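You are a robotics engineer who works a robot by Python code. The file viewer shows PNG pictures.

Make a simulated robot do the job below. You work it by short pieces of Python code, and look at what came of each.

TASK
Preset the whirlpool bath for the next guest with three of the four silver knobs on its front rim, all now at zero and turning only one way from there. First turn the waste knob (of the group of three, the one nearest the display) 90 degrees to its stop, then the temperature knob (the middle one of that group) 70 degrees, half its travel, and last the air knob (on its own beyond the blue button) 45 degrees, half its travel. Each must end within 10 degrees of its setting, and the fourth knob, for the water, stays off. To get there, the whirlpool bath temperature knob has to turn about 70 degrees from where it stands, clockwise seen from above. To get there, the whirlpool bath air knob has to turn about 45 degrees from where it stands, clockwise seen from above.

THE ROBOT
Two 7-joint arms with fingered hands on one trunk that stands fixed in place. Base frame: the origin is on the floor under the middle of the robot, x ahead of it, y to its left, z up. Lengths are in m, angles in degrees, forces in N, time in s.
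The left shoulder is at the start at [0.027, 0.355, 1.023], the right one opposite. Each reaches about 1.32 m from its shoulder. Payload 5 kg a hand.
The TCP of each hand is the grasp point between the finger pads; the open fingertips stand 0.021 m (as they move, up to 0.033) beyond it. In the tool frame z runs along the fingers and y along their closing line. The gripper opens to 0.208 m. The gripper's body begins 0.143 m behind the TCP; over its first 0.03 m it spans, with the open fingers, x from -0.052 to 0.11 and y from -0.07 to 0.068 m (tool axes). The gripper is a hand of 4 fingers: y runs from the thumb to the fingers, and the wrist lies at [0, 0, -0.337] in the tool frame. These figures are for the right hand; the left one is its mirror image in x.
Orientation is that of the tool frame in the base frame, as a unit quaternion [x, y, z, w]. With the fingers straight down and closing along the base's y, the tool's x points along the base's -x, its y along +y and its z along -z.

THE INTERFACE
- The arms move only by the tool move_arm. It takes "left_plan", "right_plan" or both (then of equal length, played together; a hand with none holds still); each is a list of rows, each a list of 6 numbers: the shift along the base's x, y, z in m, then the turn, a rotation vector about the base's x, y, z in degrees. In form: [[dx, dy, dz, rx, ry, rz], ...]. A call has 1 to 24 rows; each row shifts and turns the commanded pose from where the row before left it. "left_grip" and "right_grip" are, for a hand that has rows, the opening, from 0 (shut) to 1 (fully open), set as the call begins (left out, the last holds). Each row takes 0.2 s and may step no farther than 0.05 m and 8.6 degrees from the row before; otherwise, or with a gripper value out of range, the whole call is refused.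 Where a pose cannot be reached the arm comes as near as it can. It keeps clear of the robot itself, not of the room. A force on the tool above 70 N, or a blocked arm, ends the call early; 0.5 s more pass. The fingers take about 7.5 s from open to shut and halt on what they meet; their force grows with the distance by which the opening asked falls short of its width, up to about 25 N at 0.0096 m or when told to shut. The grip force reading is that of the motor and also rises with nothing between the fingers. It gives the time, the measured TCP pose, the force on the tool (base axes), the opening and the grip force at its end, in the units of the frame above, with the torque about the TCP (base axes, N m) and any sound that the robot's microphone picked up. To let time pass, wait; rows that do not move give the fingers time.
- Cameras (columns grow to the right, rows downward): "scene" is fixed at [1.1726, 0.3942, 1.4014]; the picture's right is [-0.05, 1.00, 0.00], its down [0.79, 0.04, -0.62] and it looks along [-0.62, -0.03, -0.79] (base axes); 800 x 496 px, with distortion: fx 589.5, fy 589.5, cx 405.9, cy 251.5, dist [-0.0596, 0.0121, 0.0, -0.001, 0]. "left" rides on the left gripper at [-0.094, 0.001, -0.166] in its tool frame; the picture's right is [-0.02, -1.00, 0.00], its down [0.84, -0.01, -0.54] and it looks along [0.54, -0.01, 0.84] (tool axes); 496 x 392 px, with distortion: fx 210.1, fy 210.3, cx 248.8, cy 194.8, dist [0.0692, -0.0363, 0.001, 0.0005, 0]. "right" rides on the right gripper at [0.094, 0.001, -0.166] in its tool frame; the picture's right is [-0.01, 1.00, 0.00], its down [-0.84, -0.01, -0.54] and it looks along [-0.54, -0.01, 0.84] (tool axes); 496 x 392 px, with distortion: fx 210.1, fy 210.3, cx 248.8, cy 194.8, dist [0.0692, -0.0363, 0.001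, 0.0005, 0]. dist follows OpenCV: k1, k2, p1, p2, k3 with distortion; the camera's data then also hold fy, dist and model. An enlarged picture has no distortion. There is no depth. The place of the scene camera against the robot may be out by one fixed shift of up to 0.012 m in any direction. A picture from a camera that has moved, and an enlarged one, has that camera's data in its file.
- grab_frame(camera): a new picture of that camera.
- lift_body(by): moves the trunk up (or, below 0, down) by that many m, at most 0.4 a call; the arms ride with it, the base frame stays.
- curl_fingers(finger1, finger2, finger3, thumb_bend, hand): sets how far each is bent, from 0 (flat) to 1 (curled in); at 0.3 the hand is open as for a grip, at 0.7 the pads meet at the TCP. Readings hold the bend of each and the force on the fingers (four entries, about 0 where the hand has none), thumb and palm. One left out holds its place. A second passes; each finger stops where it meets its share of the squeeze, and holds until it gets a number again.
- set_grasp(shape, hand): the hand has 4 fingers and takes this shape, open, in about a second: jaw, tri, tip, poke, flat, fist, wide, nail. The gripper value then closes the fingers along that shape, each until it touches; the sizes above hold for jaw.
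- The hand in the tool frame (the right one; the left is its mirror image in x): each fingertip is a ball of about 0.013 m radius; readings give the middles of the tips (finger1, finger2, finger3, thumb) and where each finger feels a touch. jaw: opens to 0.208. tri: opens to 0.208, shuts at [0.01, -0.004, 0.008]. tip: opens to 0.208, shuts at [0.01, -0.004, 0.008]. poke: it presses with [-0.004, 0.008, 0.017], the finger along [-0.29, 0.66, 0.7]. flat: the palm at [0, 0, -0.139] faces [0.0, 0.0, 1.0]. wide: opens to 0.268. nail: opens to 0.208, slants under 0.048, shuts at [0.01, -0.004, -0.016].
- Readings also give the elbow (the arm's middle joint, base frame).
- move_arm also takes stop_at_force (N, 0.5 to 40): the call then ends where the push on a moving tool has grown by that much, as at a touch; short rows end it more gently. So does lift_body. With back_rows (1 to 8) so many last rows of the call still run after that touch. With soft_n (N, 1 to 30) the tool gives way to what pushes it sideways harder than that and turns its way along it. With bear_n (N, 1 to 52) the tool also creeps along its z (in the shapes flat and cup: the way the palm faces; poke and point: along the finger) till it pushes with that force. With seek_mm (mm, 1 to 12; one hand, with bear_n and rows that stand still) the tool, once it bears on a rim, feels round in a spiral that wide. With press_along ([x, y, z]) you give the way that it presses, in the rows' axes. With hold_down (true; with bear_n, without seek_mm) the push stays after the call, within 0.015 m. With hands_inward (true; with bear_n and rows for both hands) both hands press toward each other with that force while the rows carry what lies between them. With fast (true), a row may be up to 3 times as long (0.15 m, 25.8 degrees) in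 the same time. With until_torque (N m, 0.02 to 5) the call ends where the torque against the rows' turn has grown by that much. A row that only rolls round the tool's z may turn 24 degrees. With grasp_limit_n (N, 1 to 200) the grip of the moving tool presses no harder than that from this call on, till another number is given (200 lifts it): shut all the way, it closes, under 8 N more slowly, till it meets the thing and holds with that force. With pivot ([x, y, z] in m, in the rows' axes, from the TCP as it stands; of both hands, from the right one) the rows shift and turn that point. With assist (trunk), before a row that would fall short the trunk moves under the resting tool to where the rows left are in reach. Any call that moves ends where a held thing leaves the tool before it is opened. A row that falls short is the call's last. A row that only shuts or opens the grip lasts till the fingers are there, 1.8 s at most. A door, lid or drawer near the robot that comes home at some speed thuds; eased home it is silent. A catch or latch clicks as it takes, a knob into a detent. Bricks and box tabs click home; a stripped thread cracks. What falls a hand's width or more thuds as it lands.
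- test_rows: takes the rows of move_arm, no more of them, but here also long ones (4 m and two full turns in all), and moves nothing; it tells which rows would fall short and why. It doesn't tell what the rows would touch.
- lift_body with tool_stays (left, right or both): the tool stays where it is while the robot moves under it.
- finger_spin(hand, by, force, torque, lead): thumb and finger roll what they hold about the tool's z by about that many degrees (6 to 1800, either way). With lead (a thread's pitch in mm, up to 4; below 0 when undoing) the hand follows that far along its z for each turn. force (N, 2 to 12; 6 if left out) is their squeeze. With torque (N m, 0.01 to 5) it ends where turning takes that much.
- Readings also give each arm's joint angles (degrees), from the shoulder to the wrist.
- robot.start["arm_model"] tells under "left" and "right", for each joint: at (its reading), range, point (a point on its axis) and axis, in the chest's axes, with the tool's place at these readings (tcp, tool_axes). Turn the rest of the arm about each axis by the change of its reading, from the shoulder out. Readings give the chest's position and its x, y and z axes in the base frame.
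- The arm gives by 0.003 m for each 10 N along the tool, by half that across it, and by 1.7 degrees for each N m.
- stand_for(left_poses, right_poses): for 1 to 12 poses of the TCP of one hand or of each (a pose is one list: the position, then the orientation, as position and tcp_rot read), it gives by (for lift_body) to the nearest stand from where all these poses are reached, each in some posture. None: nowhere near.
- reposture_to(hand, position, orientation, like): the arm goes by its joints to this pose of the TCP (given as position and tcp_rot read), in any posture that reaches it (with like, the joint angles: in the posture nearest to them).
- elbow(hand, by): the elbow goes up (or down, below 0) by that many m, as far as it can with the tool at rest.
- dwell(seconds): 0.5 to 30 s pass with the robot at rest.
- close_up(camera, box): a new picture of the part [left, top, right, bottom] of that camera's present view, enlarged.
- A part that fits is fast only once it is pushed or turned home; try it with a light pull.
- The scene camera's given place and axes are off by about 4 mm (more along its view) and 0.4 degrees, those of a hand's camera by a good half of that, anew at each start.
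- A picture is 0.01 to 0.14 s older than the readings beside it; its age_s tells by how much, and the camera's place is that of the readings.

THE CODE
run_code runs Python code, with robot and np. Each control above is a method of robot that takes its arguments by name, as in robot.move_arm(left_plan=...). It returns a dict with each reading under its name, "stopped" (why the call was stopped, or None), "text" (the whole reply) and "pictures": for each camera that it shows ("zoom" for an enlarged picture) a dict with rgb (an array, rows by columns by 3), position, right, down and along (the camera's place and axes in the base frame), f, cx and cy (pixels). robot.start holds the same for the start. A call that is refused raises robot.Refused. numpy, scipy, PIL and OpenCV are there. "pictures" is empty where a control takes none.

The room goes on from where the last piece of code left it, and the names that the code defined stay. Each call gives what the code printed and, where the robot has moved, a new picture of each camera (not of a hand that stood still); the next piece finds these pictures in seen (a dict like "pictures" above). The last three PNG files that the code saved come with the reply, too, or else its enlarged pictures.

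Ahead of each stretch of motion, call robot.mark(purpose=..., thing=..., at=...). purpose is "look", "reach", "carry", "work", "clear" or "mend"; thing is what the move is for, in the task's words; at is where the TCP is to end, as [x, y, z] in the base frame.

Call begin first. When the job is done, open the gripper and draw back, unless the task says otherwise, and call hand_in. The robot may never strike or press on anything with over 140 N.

Request:
begin()

```text
The code runs in /workdir/runs/start0.
time_s: 0.0
left_position: [0.4592, 0.6286, 0.8286]
left_tcp_rot: [-0.219, 0.976, 0.0, 0.0]
left_wrist_force: [-0.1, -0.1, 0.2]
left_torque: [-0.01, -0.02, 0.04]
left_width: 0.2079
left_grip_force: 0.2
left_shape: jaw
left_bend: [0.3, 0.3, 0.3, 0.3]
left_finger forces: [0.1, 0.0, 0.1, 0.0, 0.0, 0.0]
left_fingertips: [[-0.0288, 0.1171, 0.0076], [0.0283, 0.1173, 0.0079], [0.0289, -0.1174, 0.0081], [-0.0287, -0.1164, 0.0083]]
left_joint angles: [32.1, 84.2, -8.8, 123.3, -81.8, 111.0, -27.9]
left_elbow: [0.0856, 0.8611, 0.99]
right_position: [0.6748, 0.0002, 0.8252]
right_tcp_rot: [-0.219, 0.976, 0.0, 0.0]
right_wrist_force: [0.1, 0.5, 0.6]
right_torque: [0.0, 0.01, 0.01]
right_width: 0.2081
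right_grip_force: 0.0
right_shape: jaw
right_bend: [0.3, 0.3, 0.3, 0.3]
right_finger forces: [0.1, 0.0, 0.0, 0.0, 0.0, 0.0]
right_fingertips: [[0.0285, 0.1158, 0.0094], [-0.0293, 0.1158, 0.0086], [-0.0289, -0.1156, 0.0101], [0.0289, -0.1164, 0.0079]]
right_joint angles: [87.3, 11.1, -68.2, 88.8, -94.8, 110.8, 140.9]
right_elbow: [0.5348, -0.4198, 0.9993]
trunk travel left (down, up): [-0.401, 0.22]
chest position: [0.0067, 0.0005, 1.022]
chest axes: [[0.9997, 0.0, -0.0258], [0.0, 1.0, 0.0], [0.0258, 0.0, 0.9997]]
at 0 s; pictures: scene, right, left
```

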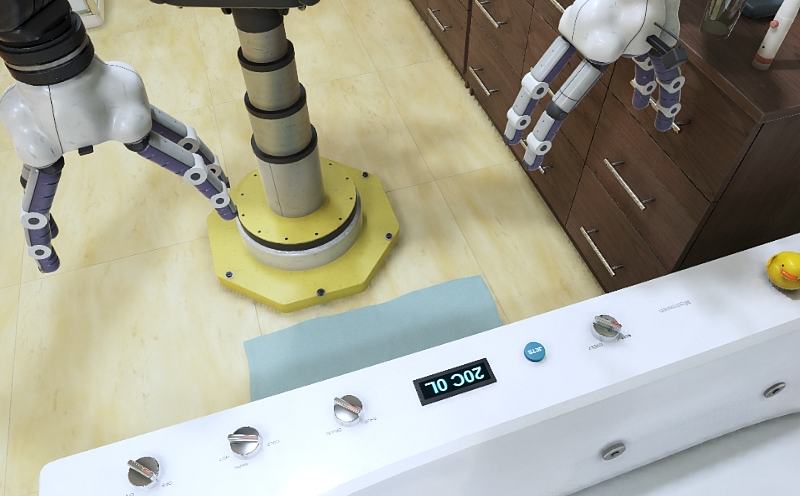

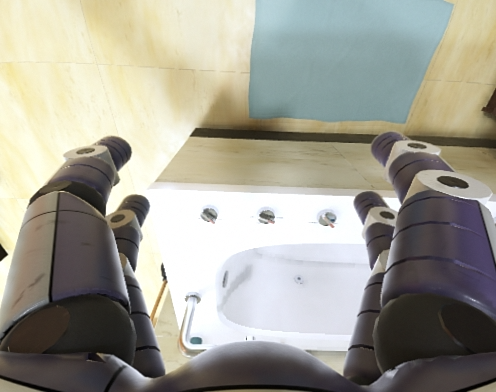

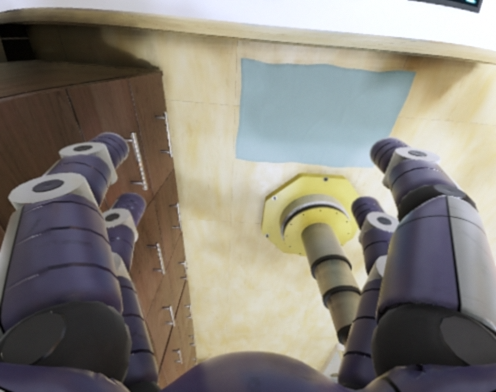

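```python
from PIL import Image
import cv2
S=robot.start
print(S.keys())
for k,p in S['pictures'].items():
    print(k,{a:(b if a!='rgb' else b.shape) for a,b in p.items()})
print(S['arm_model'])
Z={}
for n,(u,v) in dict(water=(143,472),temp=(244,442),waste=(348,409),air=(606,328)).items():
    r=robot.close_up(camera='scene',box=[u-55,min(v-40,416),u+55,min(v+40,496)])
    Z[n]=r['pictures']['zoom']
    print(n,{a:(b if a!='rgb' else b.shape) for a,b in Z[n].items()})
for n in ['temp','waste','air']:
    Image.fromarray(Z[n]['rgb']).save(n+'.png')
```

```text
dict_keys(['stopped', 'text', 'time_s', 'left_position', 'left_tcp_rot', 'left_wrist_force', 'left_torque', 'left_width', 'left_grip_force', 'left_shape', 'left_bend', 'left_finger forces', 'left_fingertips', 'left_joint angles', 'left_elbow', 'right_position', 'right_tcp_rot', 'right_wrist_force', 'right_torque', 'right_width', 'right_grip_force', 'right_shape', 'right_bend', 'right_finger forces', 'right_fingertips', 'right_joint angles', 'right_elbow', 'trunk travel left (down, up)', 'chest position', 'chest axes', 'pictures', 'arm_model'])
scene {'position': array([1.1726, 0.3942, 1.4014]), 'right': array([-0.0531,  0.9986,  0.    ]), 'down': array([ 0.7863,  0.0418, -0.6164]), 'along': array([-0.6155, -0.0327, -0.7874]), 'f': 589.5, 'cx': 405.9, 'cy': 251.5, 'fy': 589.5, 'dist': array([-0.0596,  0.0121,  0.    , -0.001 ,  0.    ]), 'model': 'radial', 'age_s': 0.021, 'rgb': (496, 800, 3)}
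right {'position': array([ 0.5883, -0.0395,  0.9931]), 'right': array([-4.122e-01,  9.111e-01,  6.000e-04]), 'down': array([0.7679, 0.3471, 0.5385]), 'along': array([ 0.4904,  0.2224, -0.8427]), 'f': 210.1, 'cx': 248.8, 'cy': 194.8, 'fy': 210.3, 'dist': array([ 0.0692, -0.0363,  0.001 ,  0.0005,  0.    ]), 'model': 'radial', 'age_s': 0.034, 'rgb': (392, 496, 3)}
left {'position': array([0.5431, 0.6713, 0.995 ]), 'right': array([ 0.4391, -0.8985, -0.0009]), 'down': array([-0.7568, -0.3703,  0.5386]), 'along': array([-0.4842, -0.2358, -0.8425]), 'f': 210.1, 'cx': 248.8, 'cy': 194.8, 'fy': 210.3, 'dist': array([ 0.0692, -0.0363,  0.001 ,  0.0005,  0.    ]), 'model': 'radial', 'age_s': 0.045, 'rgb': (392, 496, 3)}
{'left': {'at': [32.09, 84.23, -8.77, 123.34, -81.83, 111.03, -27.92], 'range': [[-66.0, 170.0], [-23.0, 147.0], [-147.0, 147.0], [2.0, 144.0], [-164.0, 164.0], [-115.0, 115.0], [-172.0, 172.0]], 'point': [[0.02, 0.2686, 0.0], [0.02, 0.3553, 0.0], [0.0282, 0.5074, -0.013], [0.0813, 0.8618, -0.0287], [0.2128, 0.8081, 0.0337], [0.4487, 0.6291, 0.1546], [0.4501, 0.6291, 0.0997]], 'axis': [[0.0, -1.0, 0.0], [0.8473, 0.0, 0.5312], [-0.0534, -0.9949, 0.0852], [0.3932, -0.0993, -0.9141], [-0.7375, 0.5596, -0.3781], [0.5993, 0.8004, 0.0154], [-0.0258, 0.0001, 0.9997]], 'slides': [False, False, False, False, False, False, False], 'tcp': [0.4574, 0.6291, -0.1824], 'tool_axes': [[-0.9042, -0.4266, -0.0233], [-0.4264, 0.9045, -0.0111], [0.0258, -0.0001, -0.9997]]}, 'right': {'at': [87.29, 11.06, -68.23, 88.82, -94.83, 110.81, 140.85], 'range': [[-66.0, 170.0], [-23.0, 147.0], [-147.0, 147.0], [2.0, 144.0], [-164.0, 164.0], [-115.0, 115.0], [-172.0, 172.0]], 'point': [[0.02, -0.2686, 0.0], [0.02, -0.3553, 0.0], [0.1699, -0.3846, -0.0071], [0.5269, -0.4192, -0.0102], [0.5956, -0.2904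, 0.0421], [0.6645, -0.0002, 0.1576], [0.6659, -0.0002, 0.1026]], 'axis': [[0.0, -1.0, 0.0], [-0.0473, 0.0, -0.9989], [0.9803, -0.1918, -0.0464], [-0.0271, -0.364, 0.931], [0.2155, 0.9073, 0.361], [-0.9704, 0.2403, -0.0247], [0.0255, 0.0002, -0.9997]], 'slides': [False, False, False, False, False, False, False], 'tcp': [0.6731, -0.0001, -0.1794], 'tool_axes': [[-0.9042, -0.4265, -0.0231], [-0.4263, 0.9045, -0.0107], [0.0255, 0.0002, -0.9997]]}}
water {'position': array([1.1726, 0.3942, 1.4014]), 'right': array([-0.0531,  0.9986,  0.    ]), 'down': array([ 0.7863,  0.0418, -0.6164]), 'along': array([-0.6155, -0.0327, -0.7874]), 'f': 3484.0, 'cx': 1983.3, 'cy': -983.1, 'age_s': 0.021, 'rgb': (499, 800, 3)}
temp {'position': array([1.1726, 0.3942, 1.4014]), 'right': array([-0.0531,  0.9986,  0.    ]), 'down': array([ 0.7863,  0.0418, -0.6164]), 'along': array([-0.6155, -0.0327, -0.7874]), 'f': 3551.3, 'cx': 1386.9, 'cy': -911.8, 'age_s': 0.021, 'rgb': (499, 800, 3)}
waste {'position': array([1.1726, 0.3942, 1.4014]), 'right': array([-0.0531,  0.9986,  0.    ]), 'down': array([ 0.7863,  0.0418, -0.6164]), 'along': array([-0.6155, -0.0327, -0.7874]), 'f': 3617.4, 'cx': 757.7, 'cy': -723.1, 'age_s': 0.021, 'rgb': (499, 800, 3)}
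air {'position': array([1.1726, 0.3942, 1.4014]), 'right': array([-0.0531,  0.9986,  0.    ]), 'down': array([ 0.7863,  0.0418, -0.6164]), 'along': array([-0.6155, -0.0327, -0.7874]), 'f': 3610.0, 'cx': -839.1, 'cy': -224.4, 'age_s': 0.021, 'rgb': (499, 800, 3)}
at 0 s; pictures: temp.png, waste.png, air.png
```

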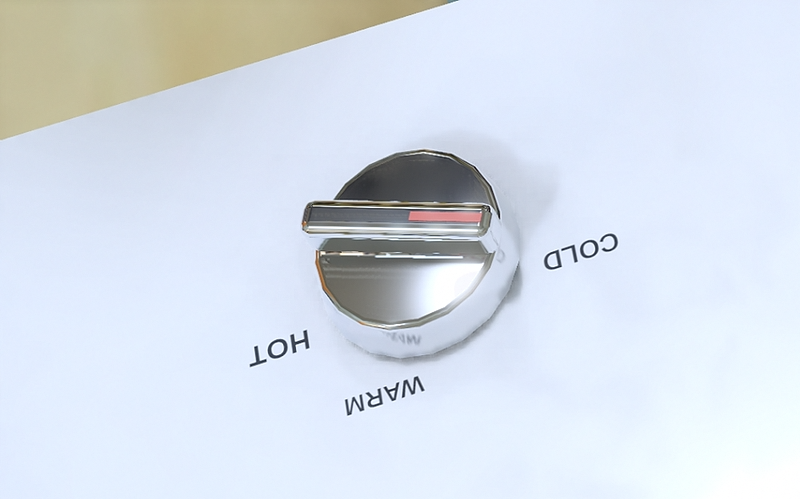

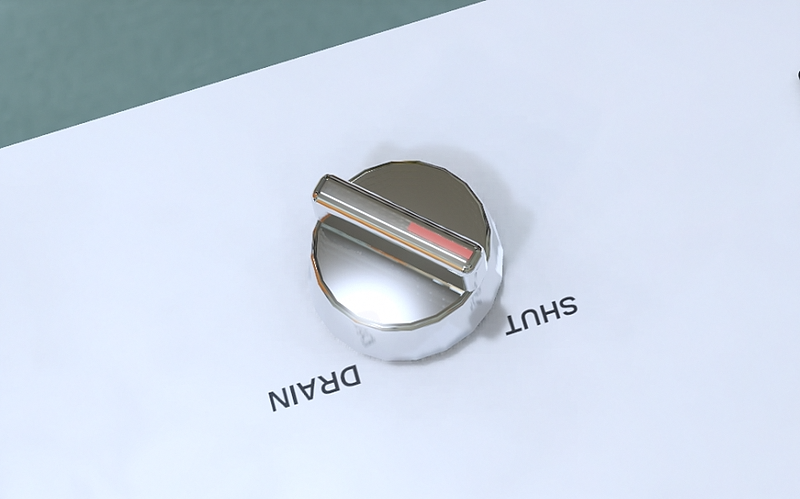

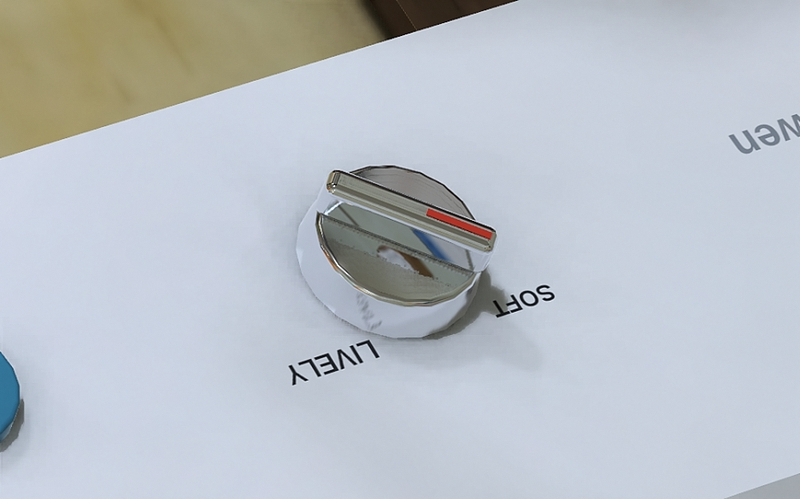

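```python
R={}
for n,(u,v) in dict(water=(209,214),temp=(266,216),waste=(327,218)).items():
    r=robot.close_up(camera='right',box=[u-31,v-24,u+31,v+25])
    R[n]=r['pictures']['zoom']
    print(n,{a:(b if a!='rgb' else b.shape) for a,b in R[n].items()})
for n in ['temp','waste']:
    Image.fromarray(R[n]['rgb']).resize((992,784),Image.LANCZOS).save('r'+n+'.png')
Image.fromarray(Z['water']['rgb']).save('water.png')
```

```text
water {'position': array([ 0.5883, -0.0395,  0.9931]), 'right': array([-4.122e-01,  9.111e-01,  6.000e-04]), 'down': array([0.7679, 0.3471, 0.5385]), 'along': array([ 0.4904,  0.2224, -0.8427]), 'f': 1671.2, 'cx': 562.3, 'cy': 38.1, 'age_s': 0.034, 'rgb': (388, 496, 3)}
temp {'position': array([ 0.5883, -0.0395,  0.9931]), 'right': array([-4.122e-01,  9.111e-01,  6.000e-04]), 'down': array([0.7679, 0.3471, 0.5385]), 'along': array([ 0.4904,  0.2224, -0.8427]), 'f': 1671.2, 'cx': 111.7, 'cy': 22.1, 'age_s': 0.034, 'rgb': (388, 496, 3)}
waste {'position': array([ 0.5883, -0.0395,  0.9931]), 'right': array([-4.122e-01,  9.111e-01,  6.000e-04]), 'down': array([0.7679, 0.3471, 0.5385]), 'along': array([ 0.4904,  0.2224, -0.8427]), 'f': 1674.6, 'cx': -366.9, 'cy': 6.8, 'age_s': 0.034, 'rgb': (388, 496, 3)}
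at 0 s; pictures: rtemp.png, rwaste.png, water.png
```

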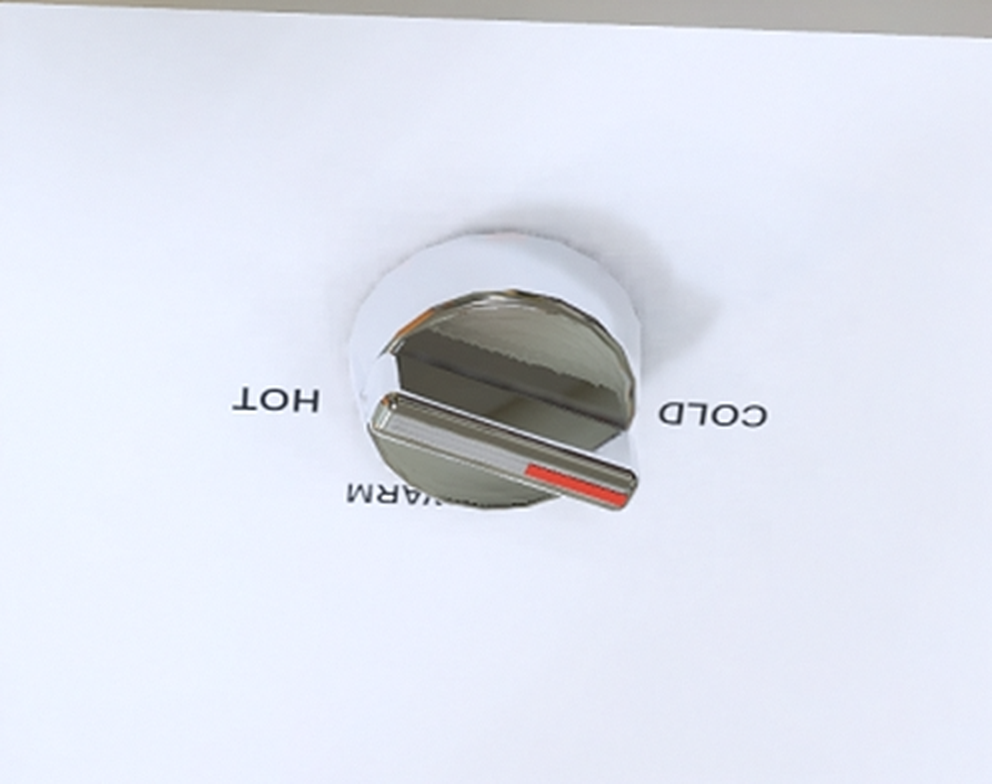

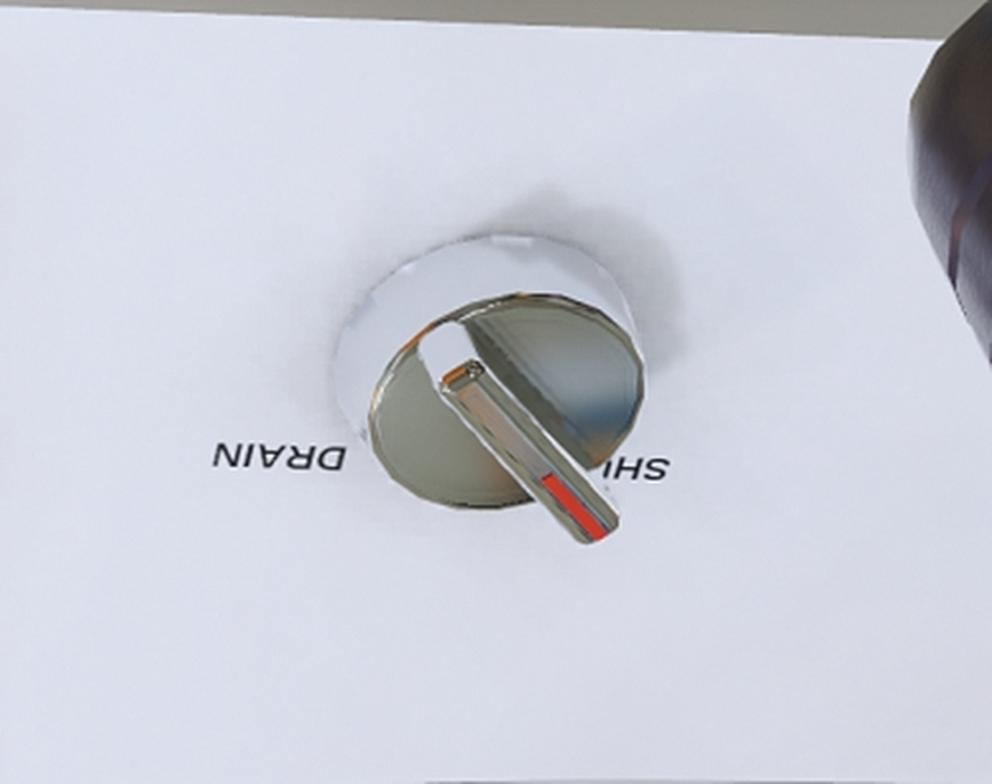

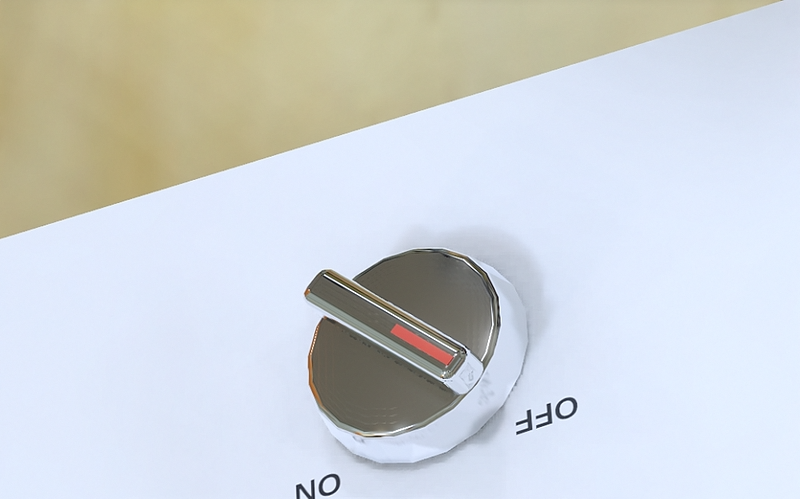

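```python
from scipy.spatial.transform import Rotation as Rot
np.set_printoptions(precision=4,suppress=True)
def ray(p,u,v):
    if 'dist' in p and p['dist'] is not None:
        K=np.array([[p['f'],0,p['cx']],[0,p['fy'],p['cy']],[0,0,1]])
        x,y=cv2.undistortPoints(np.array([[[u,v]]],float),K,np.array(p['dist'])).ravel()
    else:
        x,y=(u-p['cx'])/p['f'],(v-p['cy'])/p['f']
    d=x*np.array(p['right'])+y*np.array(p['down'])+np.array(p['along'])
    return np.array(p['position']),d/np.linalg.norm(d)
def tri(*rs):
    A=sum(np.eye(3)-np.outer(d,d) for o,d in rs); b=sum((np.eye(3)-np.outer(d,d))@o for o,d in rs)
    X=np.linalg.solve(A,b)
    return X,[ (o+d*((X-o)@d))-X for o,d in rs]
def onz(p,u,v,z):
    o,d=ray(p,u,v); return o+d*(z-o[2])/d[2]
def proj(p,X):
    q=np.array(X)-p['position']; z=q@p['along']
    x,y=q@p['right']/z,q@p['down']/z
    if 'dist' in p:
        k1,k2,p1,p2,k3=p['dist']; r2=x*x+y*y; s=1+k1*r2+k2*r2*r2
        x,y=x*s+2*p1*x*y+p2*(r2+2*x*x),y*s+p1*(r2+2*y*y)+2*p2*x*y
    return np.array([p['cx']+p['f']*x,p['cy']+p.get('fy',p['f'])*y])
def redmask(p):
    a=p['rgb'].astype(int)
    m=((a[...,0]-a[...,1]>55)&(a[...,0]-a[...,2]>55)&(abs(a[...,1]-a[...,2])<28)).astype(np.uint8)
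    n,l,st,c=cv2.connectedComponentsWithStats(m)
    i=1+np.argmax(st[1:,4]); return l==i,c[i],st[i,4]
def redinfo(p,z):
    m,c,a=redmask(p); vv,uu=np.nonzero(m)
    P=np.array([onz(p,u,v,z) for u,v in zip(uu,vv)])[:,:2]
    c=P.mean(0); w,V=np.linalg.eigh(np.cov((P-c).T)); d=V[:,1]
    if d@np.array([.9,.4])<0:d=-d
    return c,np.degrees(np.arctan2(d[1],d[0])),np.sqrt(12*w)
for n in ['water','temp','waste']:
    _,c1,a1=redmask(Z[n]);_,c2,a2=redmask(R[n])
    X,e=tri(ray(Z[n],*c1),ray(R[n],*c2)); print(n,c1,c2,X,e)
    print(redinfo(Z[n],X[2]),redinfo(R[n],X[2]))
for nm,n,a,b in [('COLD','temp',(581,252),(713,414)),('HOT','temp',(280,349),(276,400)),('DRAIN','waste',(314,388),(279,456)),('bar','temp',(396,217),(505,452)),('bar','waste',(397,223),(531,452))]:
    print(nm,tri(ray(Z[n],*a),ray(R[n],(b[0]+.5)/2-.5,(b[1]+.5)/2-.5)))
```

```text
water [421.5418 344.1379] [266.8696 251.1646] [0.9389 0.0188 0.5806] [array([-0.0011,  0.0022, -0.0007]), array([ 0.0011, -0.0022,  0.0007])]
(array([0.938 , 0.0213]), np.float64(66.7262086007232), array([0.0022, 0.0171])) (array([0.9406, 0.0168]), np.float64(66.7578944535354), array([0.0025, 0.0171]))
temp [444.3238 216.2533] [287.6486 239.7057] [0.8797 0.1557 0.5805] [array([-0.0007,  0.001 , -0.    ]), array([ 0.0007, -0.001 ,  0.    ])]
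(array([0.879 , 0.1567]), np.float64(91.45601519477593), array([0.0018, 0.0167])) (array([0.8805, 0.1547]), np.float64(91.69511046055517), array([0.0025, 0.0174]))
waste [440.0222 240.1889] [286.7559 250.6288] [0.8264 0.2999 0.5807] [array([-0.0001,  0.0001,  0.    ]), array([ 0.0001, -0.0001, -0.    ])]
(array([0.8263, 0.3   ]), np.float64(66.79918275092534), array([0.0019, 0.0168])) (array([0.8265, 0.2998]), np.float64(67.08699436512514), array([0.0023, 0.0173]))
COLD (array([0.8769, 0.1828, 0.5532]), [array([-0.0007,  0.0009,  0.    ]), array([ 0.0007, -0.0009, -0.    ])])
HOT (array([0.904 , 0.1152, 0.5532]), [array([-0.001 ,  0.0015, -0.0002]), array([ 0.001 , -0.0015,  0.0002])])
DRAIN (array([0.854 , 0.2704, 0.5538]), [array([-0.0003,  0.0003,  0.0001]), array([ 0.0003, -0.0003, -0.0001])])
bar (array([0.8801, 0.1436, 0.579 ]), [array([-0.0009,  0.0013, -0.0001]), array([ 0.0009, -0.0013,  0.0001])])
bar (array([0.8218, 0.2889, 0.5787]), [array([-0.0001,  0.0001,  0.    ]), array([ 0.0001, -0.0001, -0.    ])])
at 0 s; pictures: none, as the robot has not moved
```

```python
print('air',redinfo(Z['air'],0.5805), onz(Z['air'],411,210,0.579))
print('bar ends waste',onz(Z['waste'],319,187,0.579),onz(Z['waste'],477,261,0.579))
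print('bar ends temp',onz(Z['temp'],303,217,0.579),onz(Z['temp'],491,221,0.579),onz(Z['temp'],396,201,0.579),onz(Z['temp'],396,238,0.578))
for z in (0.562,0.565,0.568):
    print(z,'disc',onz(Z['temp'],408,239,z),onz(Z['temp'],420,149,z),onz(Z['temp'],396,330,z), onz(R['temp'],251,199.5,z))
def quat(phi):
    return (Rot.from_euler('z',phi,degrees=True)*Rot.from_quat([0,1,0,0])).as_quat()
def phi_of(q):
    x=-Rot.from_quat(q).as_matrix()[:,0]; return np.degrees(np.arctan2(x[1],x[0]))
def ease(n):
    t=np.linspace(0,1,n+1); return 0.5-0.5*np.cos(np.pi*t)
def rows_line(dp,dphi,n):
    s=np.diff(ease(n)); return [[*(np.array(dp)*a),0,0,dphi*a] for a in s]
p0=np.array(S['left_position']); ph0=phi_of(S['left_tcp_rot']); print(ph0)
W=[([0.822,0.289,0.66],66.9),([0.822,0.289,0.583],66.9),([0.822,0.289,0.583],-25),([0.822,0.289,0.63],-25),([0.88,0.144,0.63],91.7),([0.88,0.144,0.583],91.7),([0.88,0.144,0.583],21),([0.88,0.144,0.64],21),([0.68,0.655,0.64],67),([0.68,0.655,0.583],67),([0.68,0.655,0.583],21)]
rows=[];p,ph=p0,ph0
for q,a in W:
    rows.append([*(np.array(q)-p),0,0,a-ph]);p,ph=np.array(q),a
print(robot.test_rows(left_plan=[[float(x) for x in r] for r in rows])['text'])
r=robot.close_up(camera='scene',box=[480,20,720,180]); ZL=r['pictures']['zoom']
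r=robot.close_up(camera='scene',box=[0,120,260,290]); ZR=r['pictures']['zoom']
```

```text
air (array([0.6622, 0.7092]), np.float64(66.90891802304964), array([0.0023, 0.017 ])) [0.6578 0.6979 0.579 ]
bar ends waste [0.8138 0.2692 0.579 ] [0.8304 0.3091 0.579 ]
bar ends temp [0.8804 0.1231 0.579 ] [0.879  0.1675 0.579 ] [0.8754 0.1441 0.579 ] [0.8839 0.1458 0.578 ]
0.562 disc [0.8783 0.1439 0.562 ] [0.8562 0.1418 0.562 ] [0.9    0.1459 0.562 ] [0.8833 0.1445 0.562 ]
0.565 disc [0.8794 0.1447 0.565 ] [0.8574 0.1427 0.565 ] [0.901  0.1468 0.565 ] [0.8813 0.1432 0.565 ]
0.568 disc [0.8804 0.1456 0.568 ] [0.8585 0.1436 0.568 ] [0.9019 0.1476 0.568 ] [0.8792 0.1419 0.568 ]
25.293706997229283
every row is in reach
left fingertips at the last pose, as now bent (base frame): [[0.665, 0.775, 0.575], [0.611, 0.754, 0.575], [0.695, 0.536, 0.575], [0.749, 0.557, 0.575]]
at 0 s; pictures: scene, 010_zoom.png, 011_zoom.png
```

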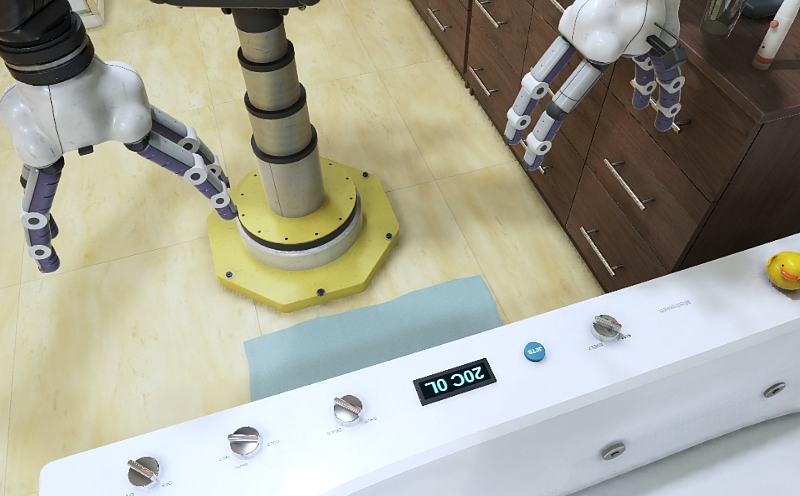

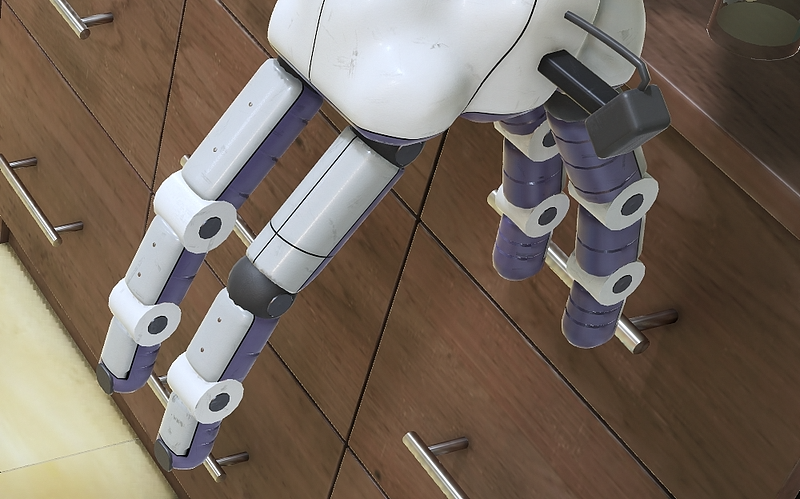

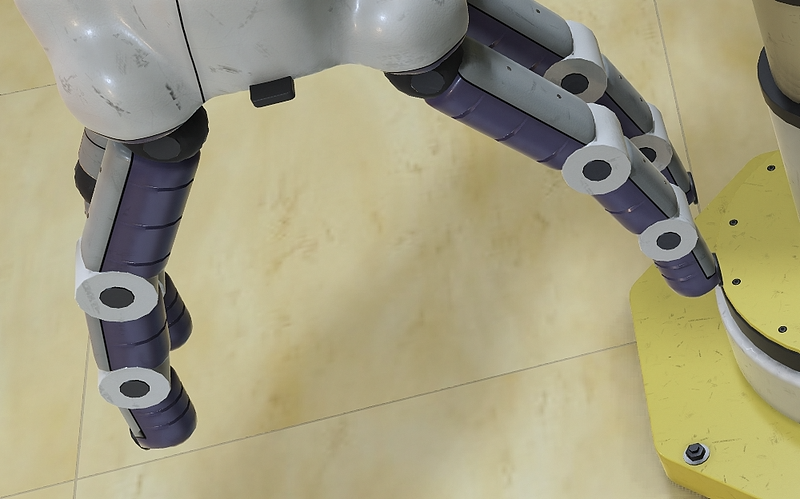

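```python
def tips(r,h):
    return np.array(r[h+'_position'])+Rot.from_quat(r[h+'_tcp_rot']).apply(np.array(r[h+'_fingertips']))
def overlay(p,pts,name,rad=0.013,s=2):
    im=cv2.resize(p['rgb'].copy(),None,fx=s,fy=s,interpolation=cv2.INTER_CUBIC)
    for X in pts:
        d=X-p['position']; d/=np.linalg.norm(d); a=np.cross(d,[1,0.3,0]);a/=np.linalg.norm(a);b=np.cross(d,a)
        for t in np.linspace(0,2*np.pi,40):
            uv=(proj(p,X+rad*(a*np.cos(t)+b*np.sin(t)))+.5)*s-.5
            cv2.circle(im,tuple(int(round(x)) for x in uv),1,(0,255,0),-1)
        print(name,(proj(p,X)+.5)*s-.5)
    Image.fromarray(im).save(name)
overlay(ZL,tips(S,'left'),'ol.png');overlay(ZR,tips(S,'right'),'or.png');overlay(S['pictures']['left'],tips(S,'left'),'oh.png')
```

```text
ol.png [1148.4438  612.5401]
ol.png [1012.6094  483.6078]
ol.png [221.7133 706.3456]
ol.png [340.637  853.8049]
or.png [1299.4302  355.0844]
or.png [1345.6662  514.7828]
or.png [291.1496 814.3654]
or.png [277.4435 623.1853]
oh.png [225.0997 295.2105]
oh.png [264.3968 406.2201]
oh.png [735.5661 412.2774]
oh.png [776.5899 301.7673]
at 0 s; pictures: ol.png, or.png, oh.png
```

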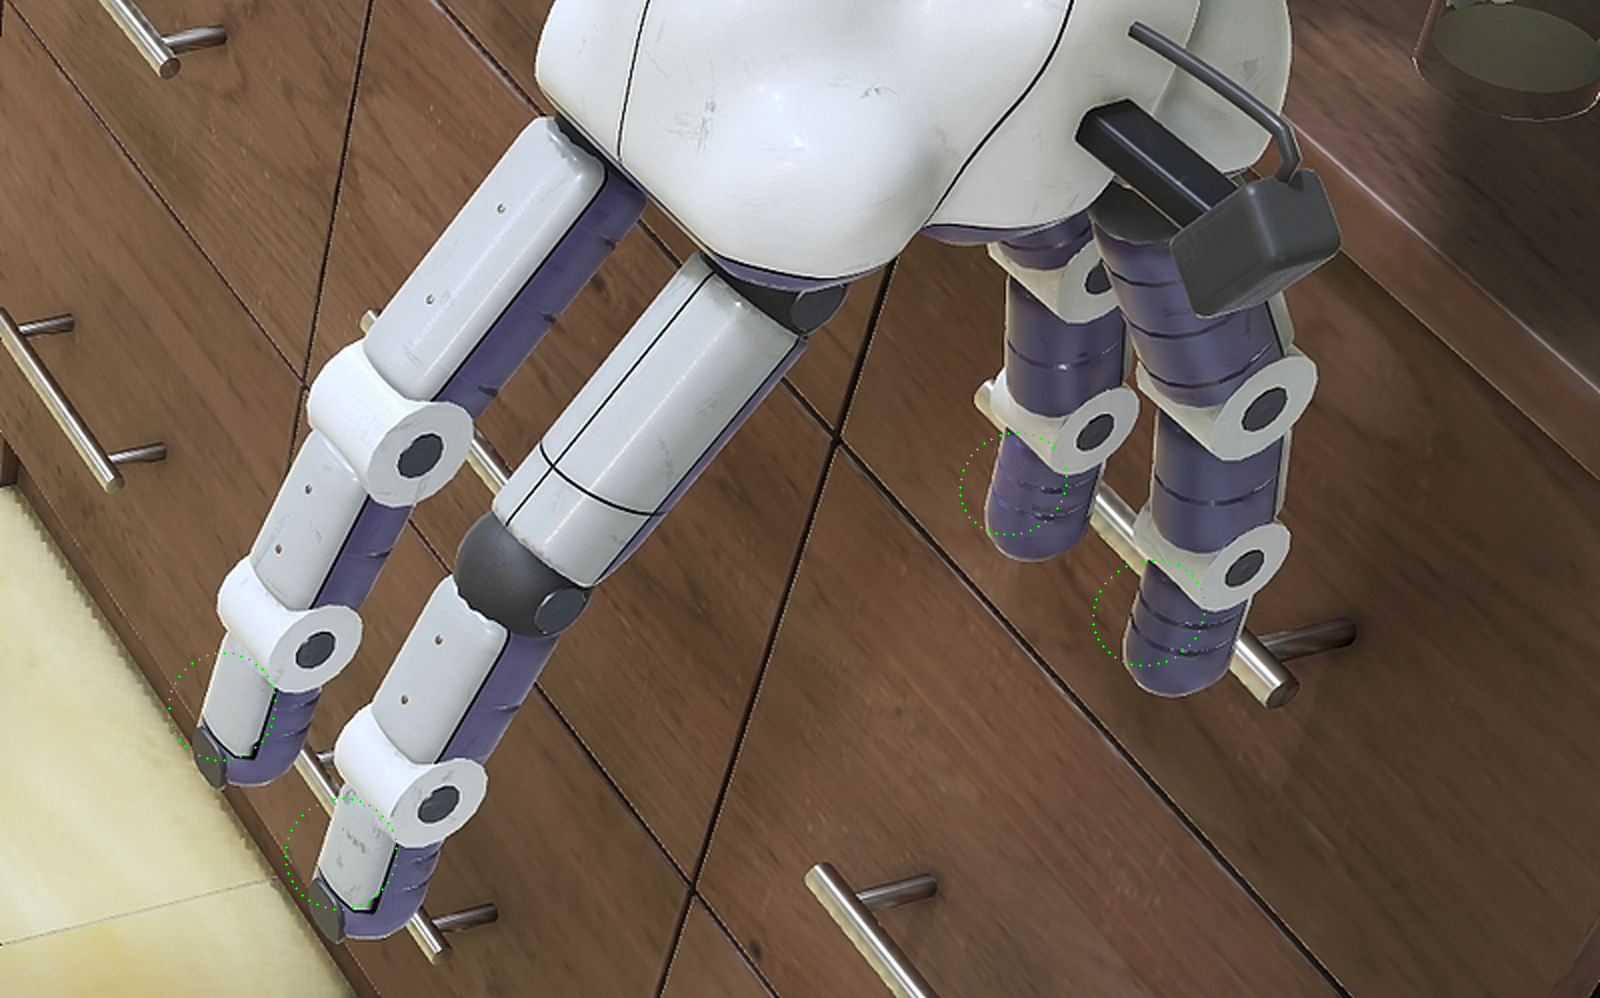

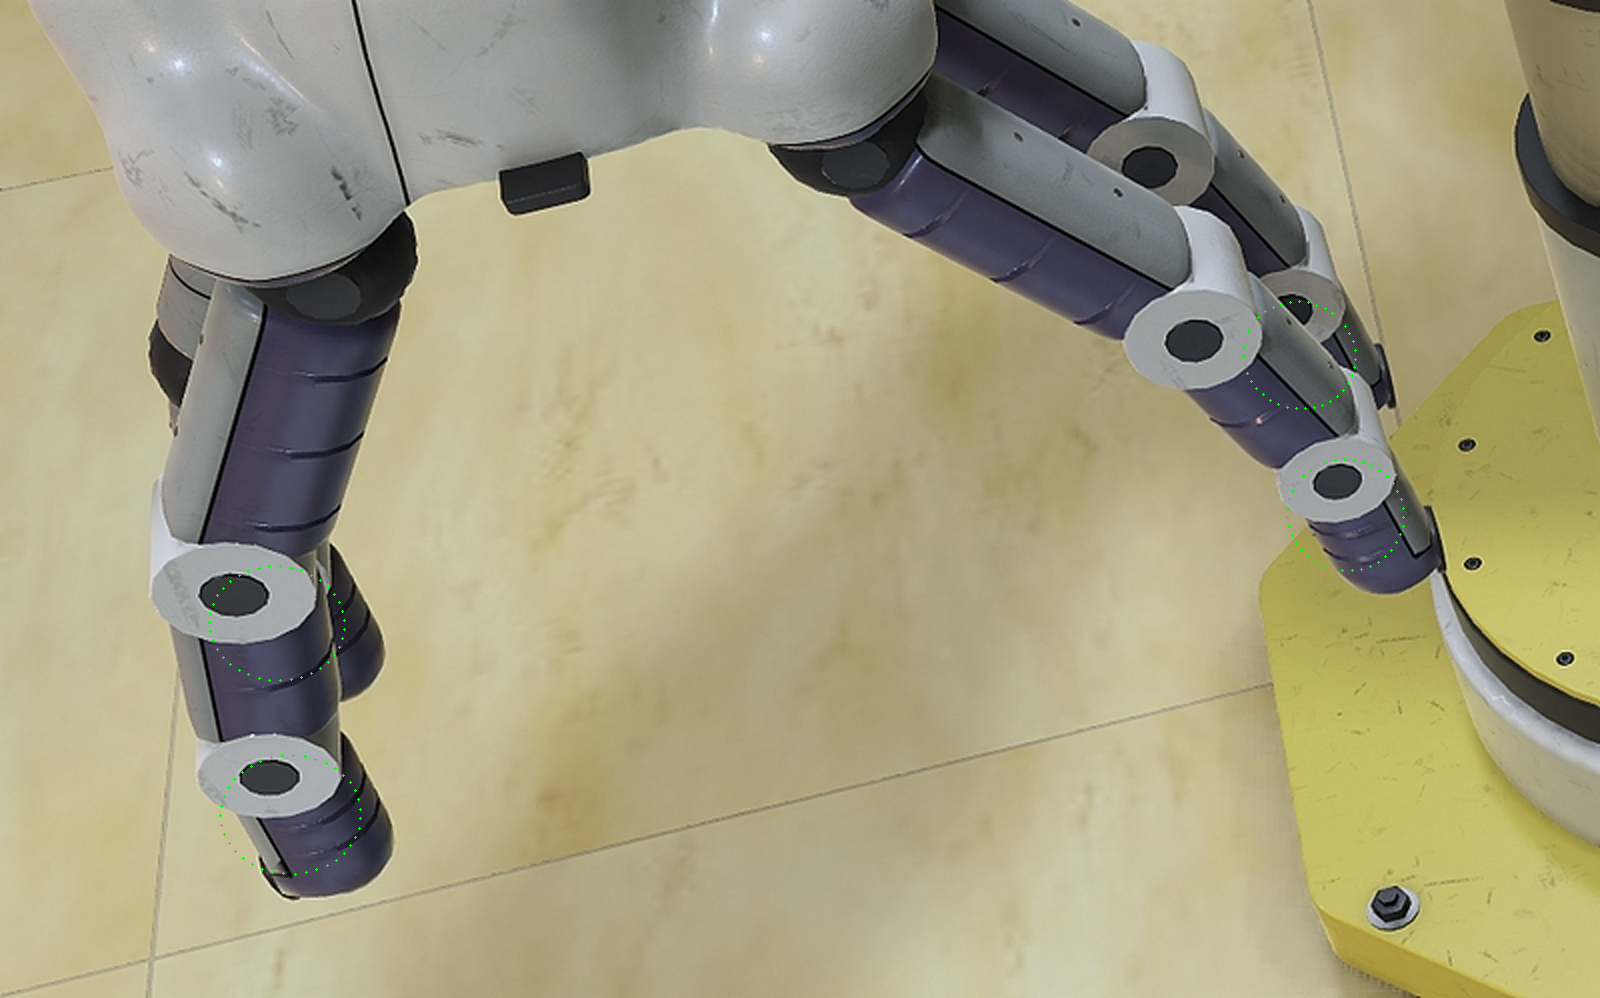

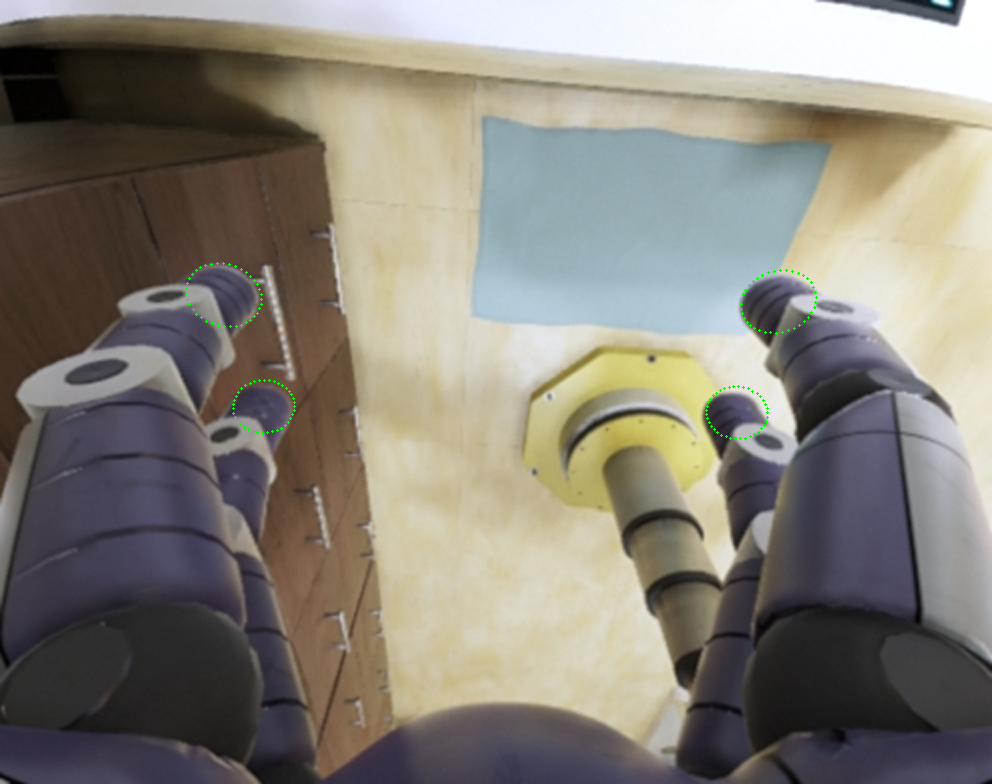

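```python
from scipy.optimize import least_squares
def corr(p,c):
    # c: shift(3), rot(3) in camera axes
    M=np.array([p['right'],p['down'],p['along']]).T
    M2=M@Rot.from_rotvec(c[3:]).as_matrix()
    q=dict(p); q['position']=p['position']+M@c[:3]; q['right'],q['down'],q['along']=M2.T
    return q
known=[] # cam, pic, X, uv, sigma(m)
h=lambda u,v:np.array([(u+.5)/2-.5,(v+.5)/2-.5])
TL,TR=tips(S,'left'),tips(S,'right')
for X,uv in zip(TL,[(1177,646),(1038,512),(250,736),(368,887)]): known.append(('scene',ZL,X,h(*uv),0.001))
for X,uv in zip(TR[1:],[(1385,541),(326,840),(319,646)]): known.append(('scene',ZR,X,h(*uv),0.0012))
obs=[] # cam,pic,name,uv
for n in ['water','temp','waste']:
    obs.append(('scene',Z[n],'red'+n,redmask(Z[n])[1]));obs.append(('right',R[n],'red'+n,redmask(R[n])[1]))
for nm,n,a,b in [('COLD','temp',(581,252),(713,414)),('HOT','temp',(280,349),(276,400)),('DRAIN','waste',(314,388),(279,456))]:
    obs.append(('scene',Z[n],nm,np.array(a)));obs.append(('right',R[n],nm,h(*b)))
def ba():
    names=sorted({o[2] for o in obs}); cams=['scene','right','left']
    X0=[tri(*[ray(o[1],*o[3]) for o in obs if o[2]==n])[0] for n in names]
    sig=np.array([.008]*3+[np.radians(.4)]*3+([.002]*3+[np.radians(.22)]*3)*2)
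    def res(x):
        C={c:x[6*i:6*i+6] for i,c in enumerate(cams)}; P={n:x[18+3*i:21+3*i] for i,n in enumerate(names)}
        e=list(x[:18]/sig)
        for c,p,X,uv,s in known+[(c,p,P[n],uv,0.0004) for c,p,n,uv in obs]:
            q=corr(p,C[c]); e+=list((proj(q,X)-uv)/p['f']*((X-q['position'])@q['along'])/s)
        return np.array(e)
    s=least_squares(res,np.r_[np.zeros(18),np.ravel(X0)],x_scale=0.001)
    sd=np.sqrt(np.diag(np.linalg.inv(s.jac.T@s.jac)))
    x=s.x;C={c:x[6*i:6*i+6] for i,c in enumerate(cams)}; P={n:x[18+3*i:21+3*i] for i,n in enumerate(names)}
    print('cost',s.cost,len(s.fun),C)
    for i,n in enumerate(names):print(n,P[n],sd[18+3*i:21+3*i])
    return C,P
C,P=ba()
zt=np.mean([P['red'+n][2] for n in ['water','temp','waste']])
for n in Z:
    c,a,_=redinfo(corr(Z[n],C['scene']),zt); print(n,c-0.0122*np.array([np.cos(np.radians(a)),np.sin(np.radians(a))]),a,zt)
```

```text
cost 2.8232739796655766 56 {'scene': array([-0.005 , -0.0051, -0.0022,  0.0019, -0.0024, -0.0022]), 'right': array([-0.0004,  0.0001,  0.0006,  0.0001, -0.0007,  0.0004]), 'left': array([ 0., -0.,  0., -0., -0., -0.])}
COLD [0.8734 0.1774 0.5602] [0.0014 0.001  0.0031]
DRAIN [0.8506 0.2642 0.5606] [0.0014 0.0009 0.0032]
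HOT [0.9004 0.1106 0.56  ] [0.0014 0.0012 0.0031]
redtemp [0.8762 0.1506 0.5872] [0.0013 0.0011 0.0029]
redwaste [0.8232 0.2933 0.5873] [0.0014 0.0009 0.0031]
redwater [0.9355 0.0152 0.5868] [0.0013 0.0014 0.003 ]
water [0.9308 0.0041] 66.905529907226 0.5870886290631392
temp [0.8766 0.1382] 91.63000155264724 0.5870886290631392
waste [0.8183 0.2821] 66.95953228834777 0.5870886290631392
air [0.6531 0.6904] 67.04111275461763 0.5870886290631392
at 0 s; pictures: none, as the robot has not moved
```

```python
cmd={'p':np.array(S['left_position'],float),'phi':ph0}
def show(r):
    for k in ['stopped','time_s','left_position','left_wrist_force','left_torque','left_width','left_grip_force','left_finger forces','left_fingertips','left_joint angles','left_elbow','right_position']:
        print(k,r.get(k))
    print('phi',phi_of(r['left_tcp_rot']),r['left_tcp_rot'])
def path_rows(Ps,phis):
    Ps=np.array(Ps);return [[*map(float,d),0.,0.,float(a)] for d,a in zip(np.diff(Ps,axis=0),np.diff(phis))]
def bez(ctrl,s):
    from math import comb
    n=len(ctrl)-1; return sum(comb(n,i)*((1-s)**(n-i)*s**i)[:,None]*np.array(c)[None] for i,c in enumerate(ctrl))
def go(Ps,phis,**kw):
    r=robot.move_arm(left_plan=path_rows(Ps,phis),**kw)
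    if r['stopped'] is None: cmd['p']=np.array(Ps[-1]);cmd['phi']=phis[-1]
    else: cmd['p']=np.array(r['left_position']);cmd['phi']=phi_of(r['left_tcp_rot'])
    print(r['text']);print('phi',phi_of(r['left_tcp_rot']));return r
tgt=np.array([0.8183,0.2821,0.655])
s=ease(24)
Ps=bez([cmd['p'],tgt+[-0.03,0.03,0.08],tgt],s); phis=cmd['phi']+(67-cmd['phi'])*s
print(np.linalg.norm(np.diff(Ps,axis=0),axis=1).max())
t=robot.test_rows(left_plan=path_rows(Ps,phis))['text'];print(t)
if 'every row is in reach' in t:
    robot.mark(purpose='reach',thing='waste knob',at=[0.818,0.282,0.589])
    r=go(Ps,phis,left_grip=0.15)
```

```text
0.041357950425131886
every row is in reach
left fingertips at the last pose, as now bent (base frame): [[0.722, 0.355, 0.647], [0.699, 0.302, 0.647], [0.914, 0.21, 0.647], [0.937, 0.264, 0.647]]
time_s: 5.0
left_position: [0.819, 0.2822, 0.6547]
left_tcp_rot: [-0.551, 0.835, 0.001, -0.001]
left_wrist_force: [0.6, 0.6, -0.4]
left_torque: [-0.01, 0.03, -0.02]
left_width: 0.0299
left_grip_force: 0.1
left_shape: jaw
left_bend: [0.64, 0.64, 0.64, 0.64]
left_finger forces: [0.1, 0.1, 0.0, 0.0, 0.0, 0.0]
left_fingertips: [[-0.0286, 0.0281, 0.0088], [0.0283, 0.0288, 0.0092], [0.0288, -0.028, 0.009], [-0.0287, -0.0289, 0.0085]]
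left_joint angles: [79.5, 31.9, -73.9, 80.4, -101.6, 97.8, 23.2]
left_elbow: [0.472, 0.5921, 0.9353]
right_position: [0.6749, 0.0001, 0.825]
right_tcp_rot: [-0.219, 0.976, 0.0, 0.0]
right_wrist_force: [-0.2, -0.3, 0.1]
right_torque: [0.0, 0.05, -0.02]
right_width: 0.2081
right_grip_force: 0.1
right_shape: jaw
right_bend: [0.3, 0.3, 0.3, 0.3]
right_finger forces: [0.0, 0.0, 0.1, 0.0, 0.0, 0.0]
right_fingertips: [[0.0285, 0.1158, 0.0094], [-0.0293, 0.1158, 0.0086], [-0.0289, -0.1156, 0.0101], [0.0289, -0.1164, 0.0079]]
right_joint angles: [87.5, 11.0, -68.2, 88.8, -94.7, 110.9, 140.9]
right_elbow: [0.5348, -0.4198, 0.9993]
left joints allow a turn about the tool's z of: [190.0, -150.0]
the left forearm leant on something, up to 20 N
trunk travel left (down, up): [-0.401, 0.22]
chest position: [0.0068, -0.0, 1.0214]
chest axes: [[0.9996, -0.0001, -0.0267], [0.0001, 1.0, 0.0], [0.0267, 0.0, 0.9996]]
phi 66.84010742482455
at 5 s; pictures: scene, left
```

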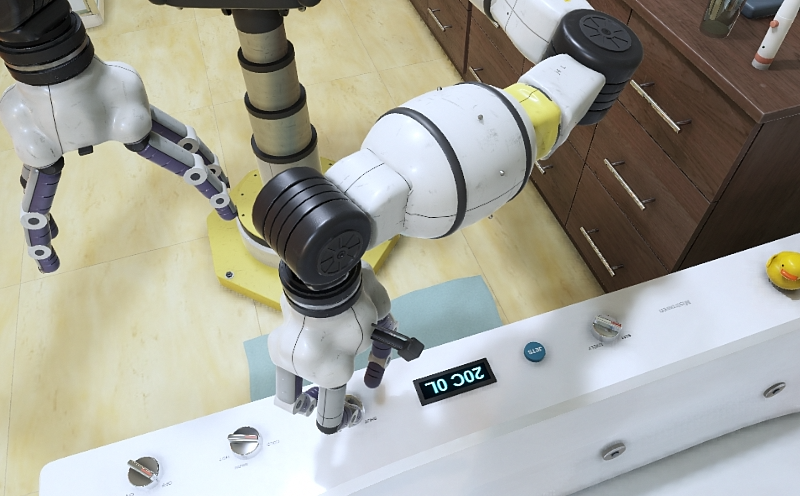

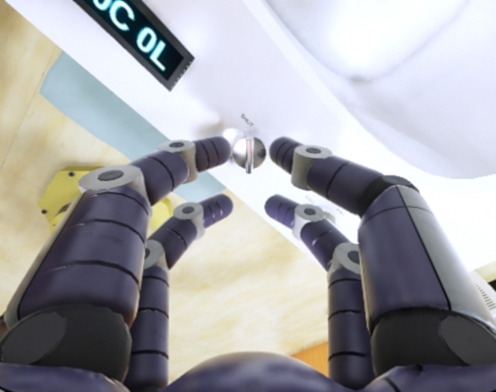

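```python
r1=r
g=robot.grab_frame(camera='scene')['pictures']['scene']
a=S['pictures']['scene']['rgb'][0:130,600:800];b=g['rgb'][0:130,600:800]
Image.fromarray(np.hstack([a,b])).resize((1600,520),Image.LANCZOS).save('cmp.png')
L1=robot.close_up(camera='left',box=[208,108,290,180])['pictures']['zoom']
Image.fromarray(L1['rgb']).resize((L1['rgb'].shape[1]*2,L1['rgb'].shape[0]*2),Image.LANCZOS).save('l1.png')
gr=robot.grab_frame(camera='right')['pictures']['right']
Image.fromarray(gr['rgb']).resize((992,784),Image.LANCZOS).save('gr.png')
print([k for k in r1.keys()])
# cabinet corner
print(tri(ray(corr(S['pictures']['scene'],C['scene']),761,117),ray(S['pictures']['left'],161,68)))
```

```text
['stopped', 'text', 'time_s', 'left_position', 'left_tcp_rot', 'left_wrist_force', 'left_torque', 'left_width', 'left_grip_force', 'left_shape', 'left_bend', 'left_finger forces', 'left_fingertips', 'left_joint angles', 'left_elbow', 'right_position', 'right_tcp_rot', 'right_wrist_force', 'right_torque', 'right_width', 'right_grip_force', 'right_shape', 'right_bend', 'right_finger forces', 'right_fingertips', 'right_joint angles', 'right_elbow', "left joints allow a turn about the tool's z of", 'the left forearm leant on something, up to 20 N', 'trunk travel left (down, up)', 'chest position', 'chest axes', 'pictures']
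(array([0.5587, 0.7392, 0.9467]), [array([0.0266, 0.0503, 0.0101]), array([-0.0266, -0.0503, -0.0101])])
at 5 s; pictures: cmp.png, l1.png, gr.png
```

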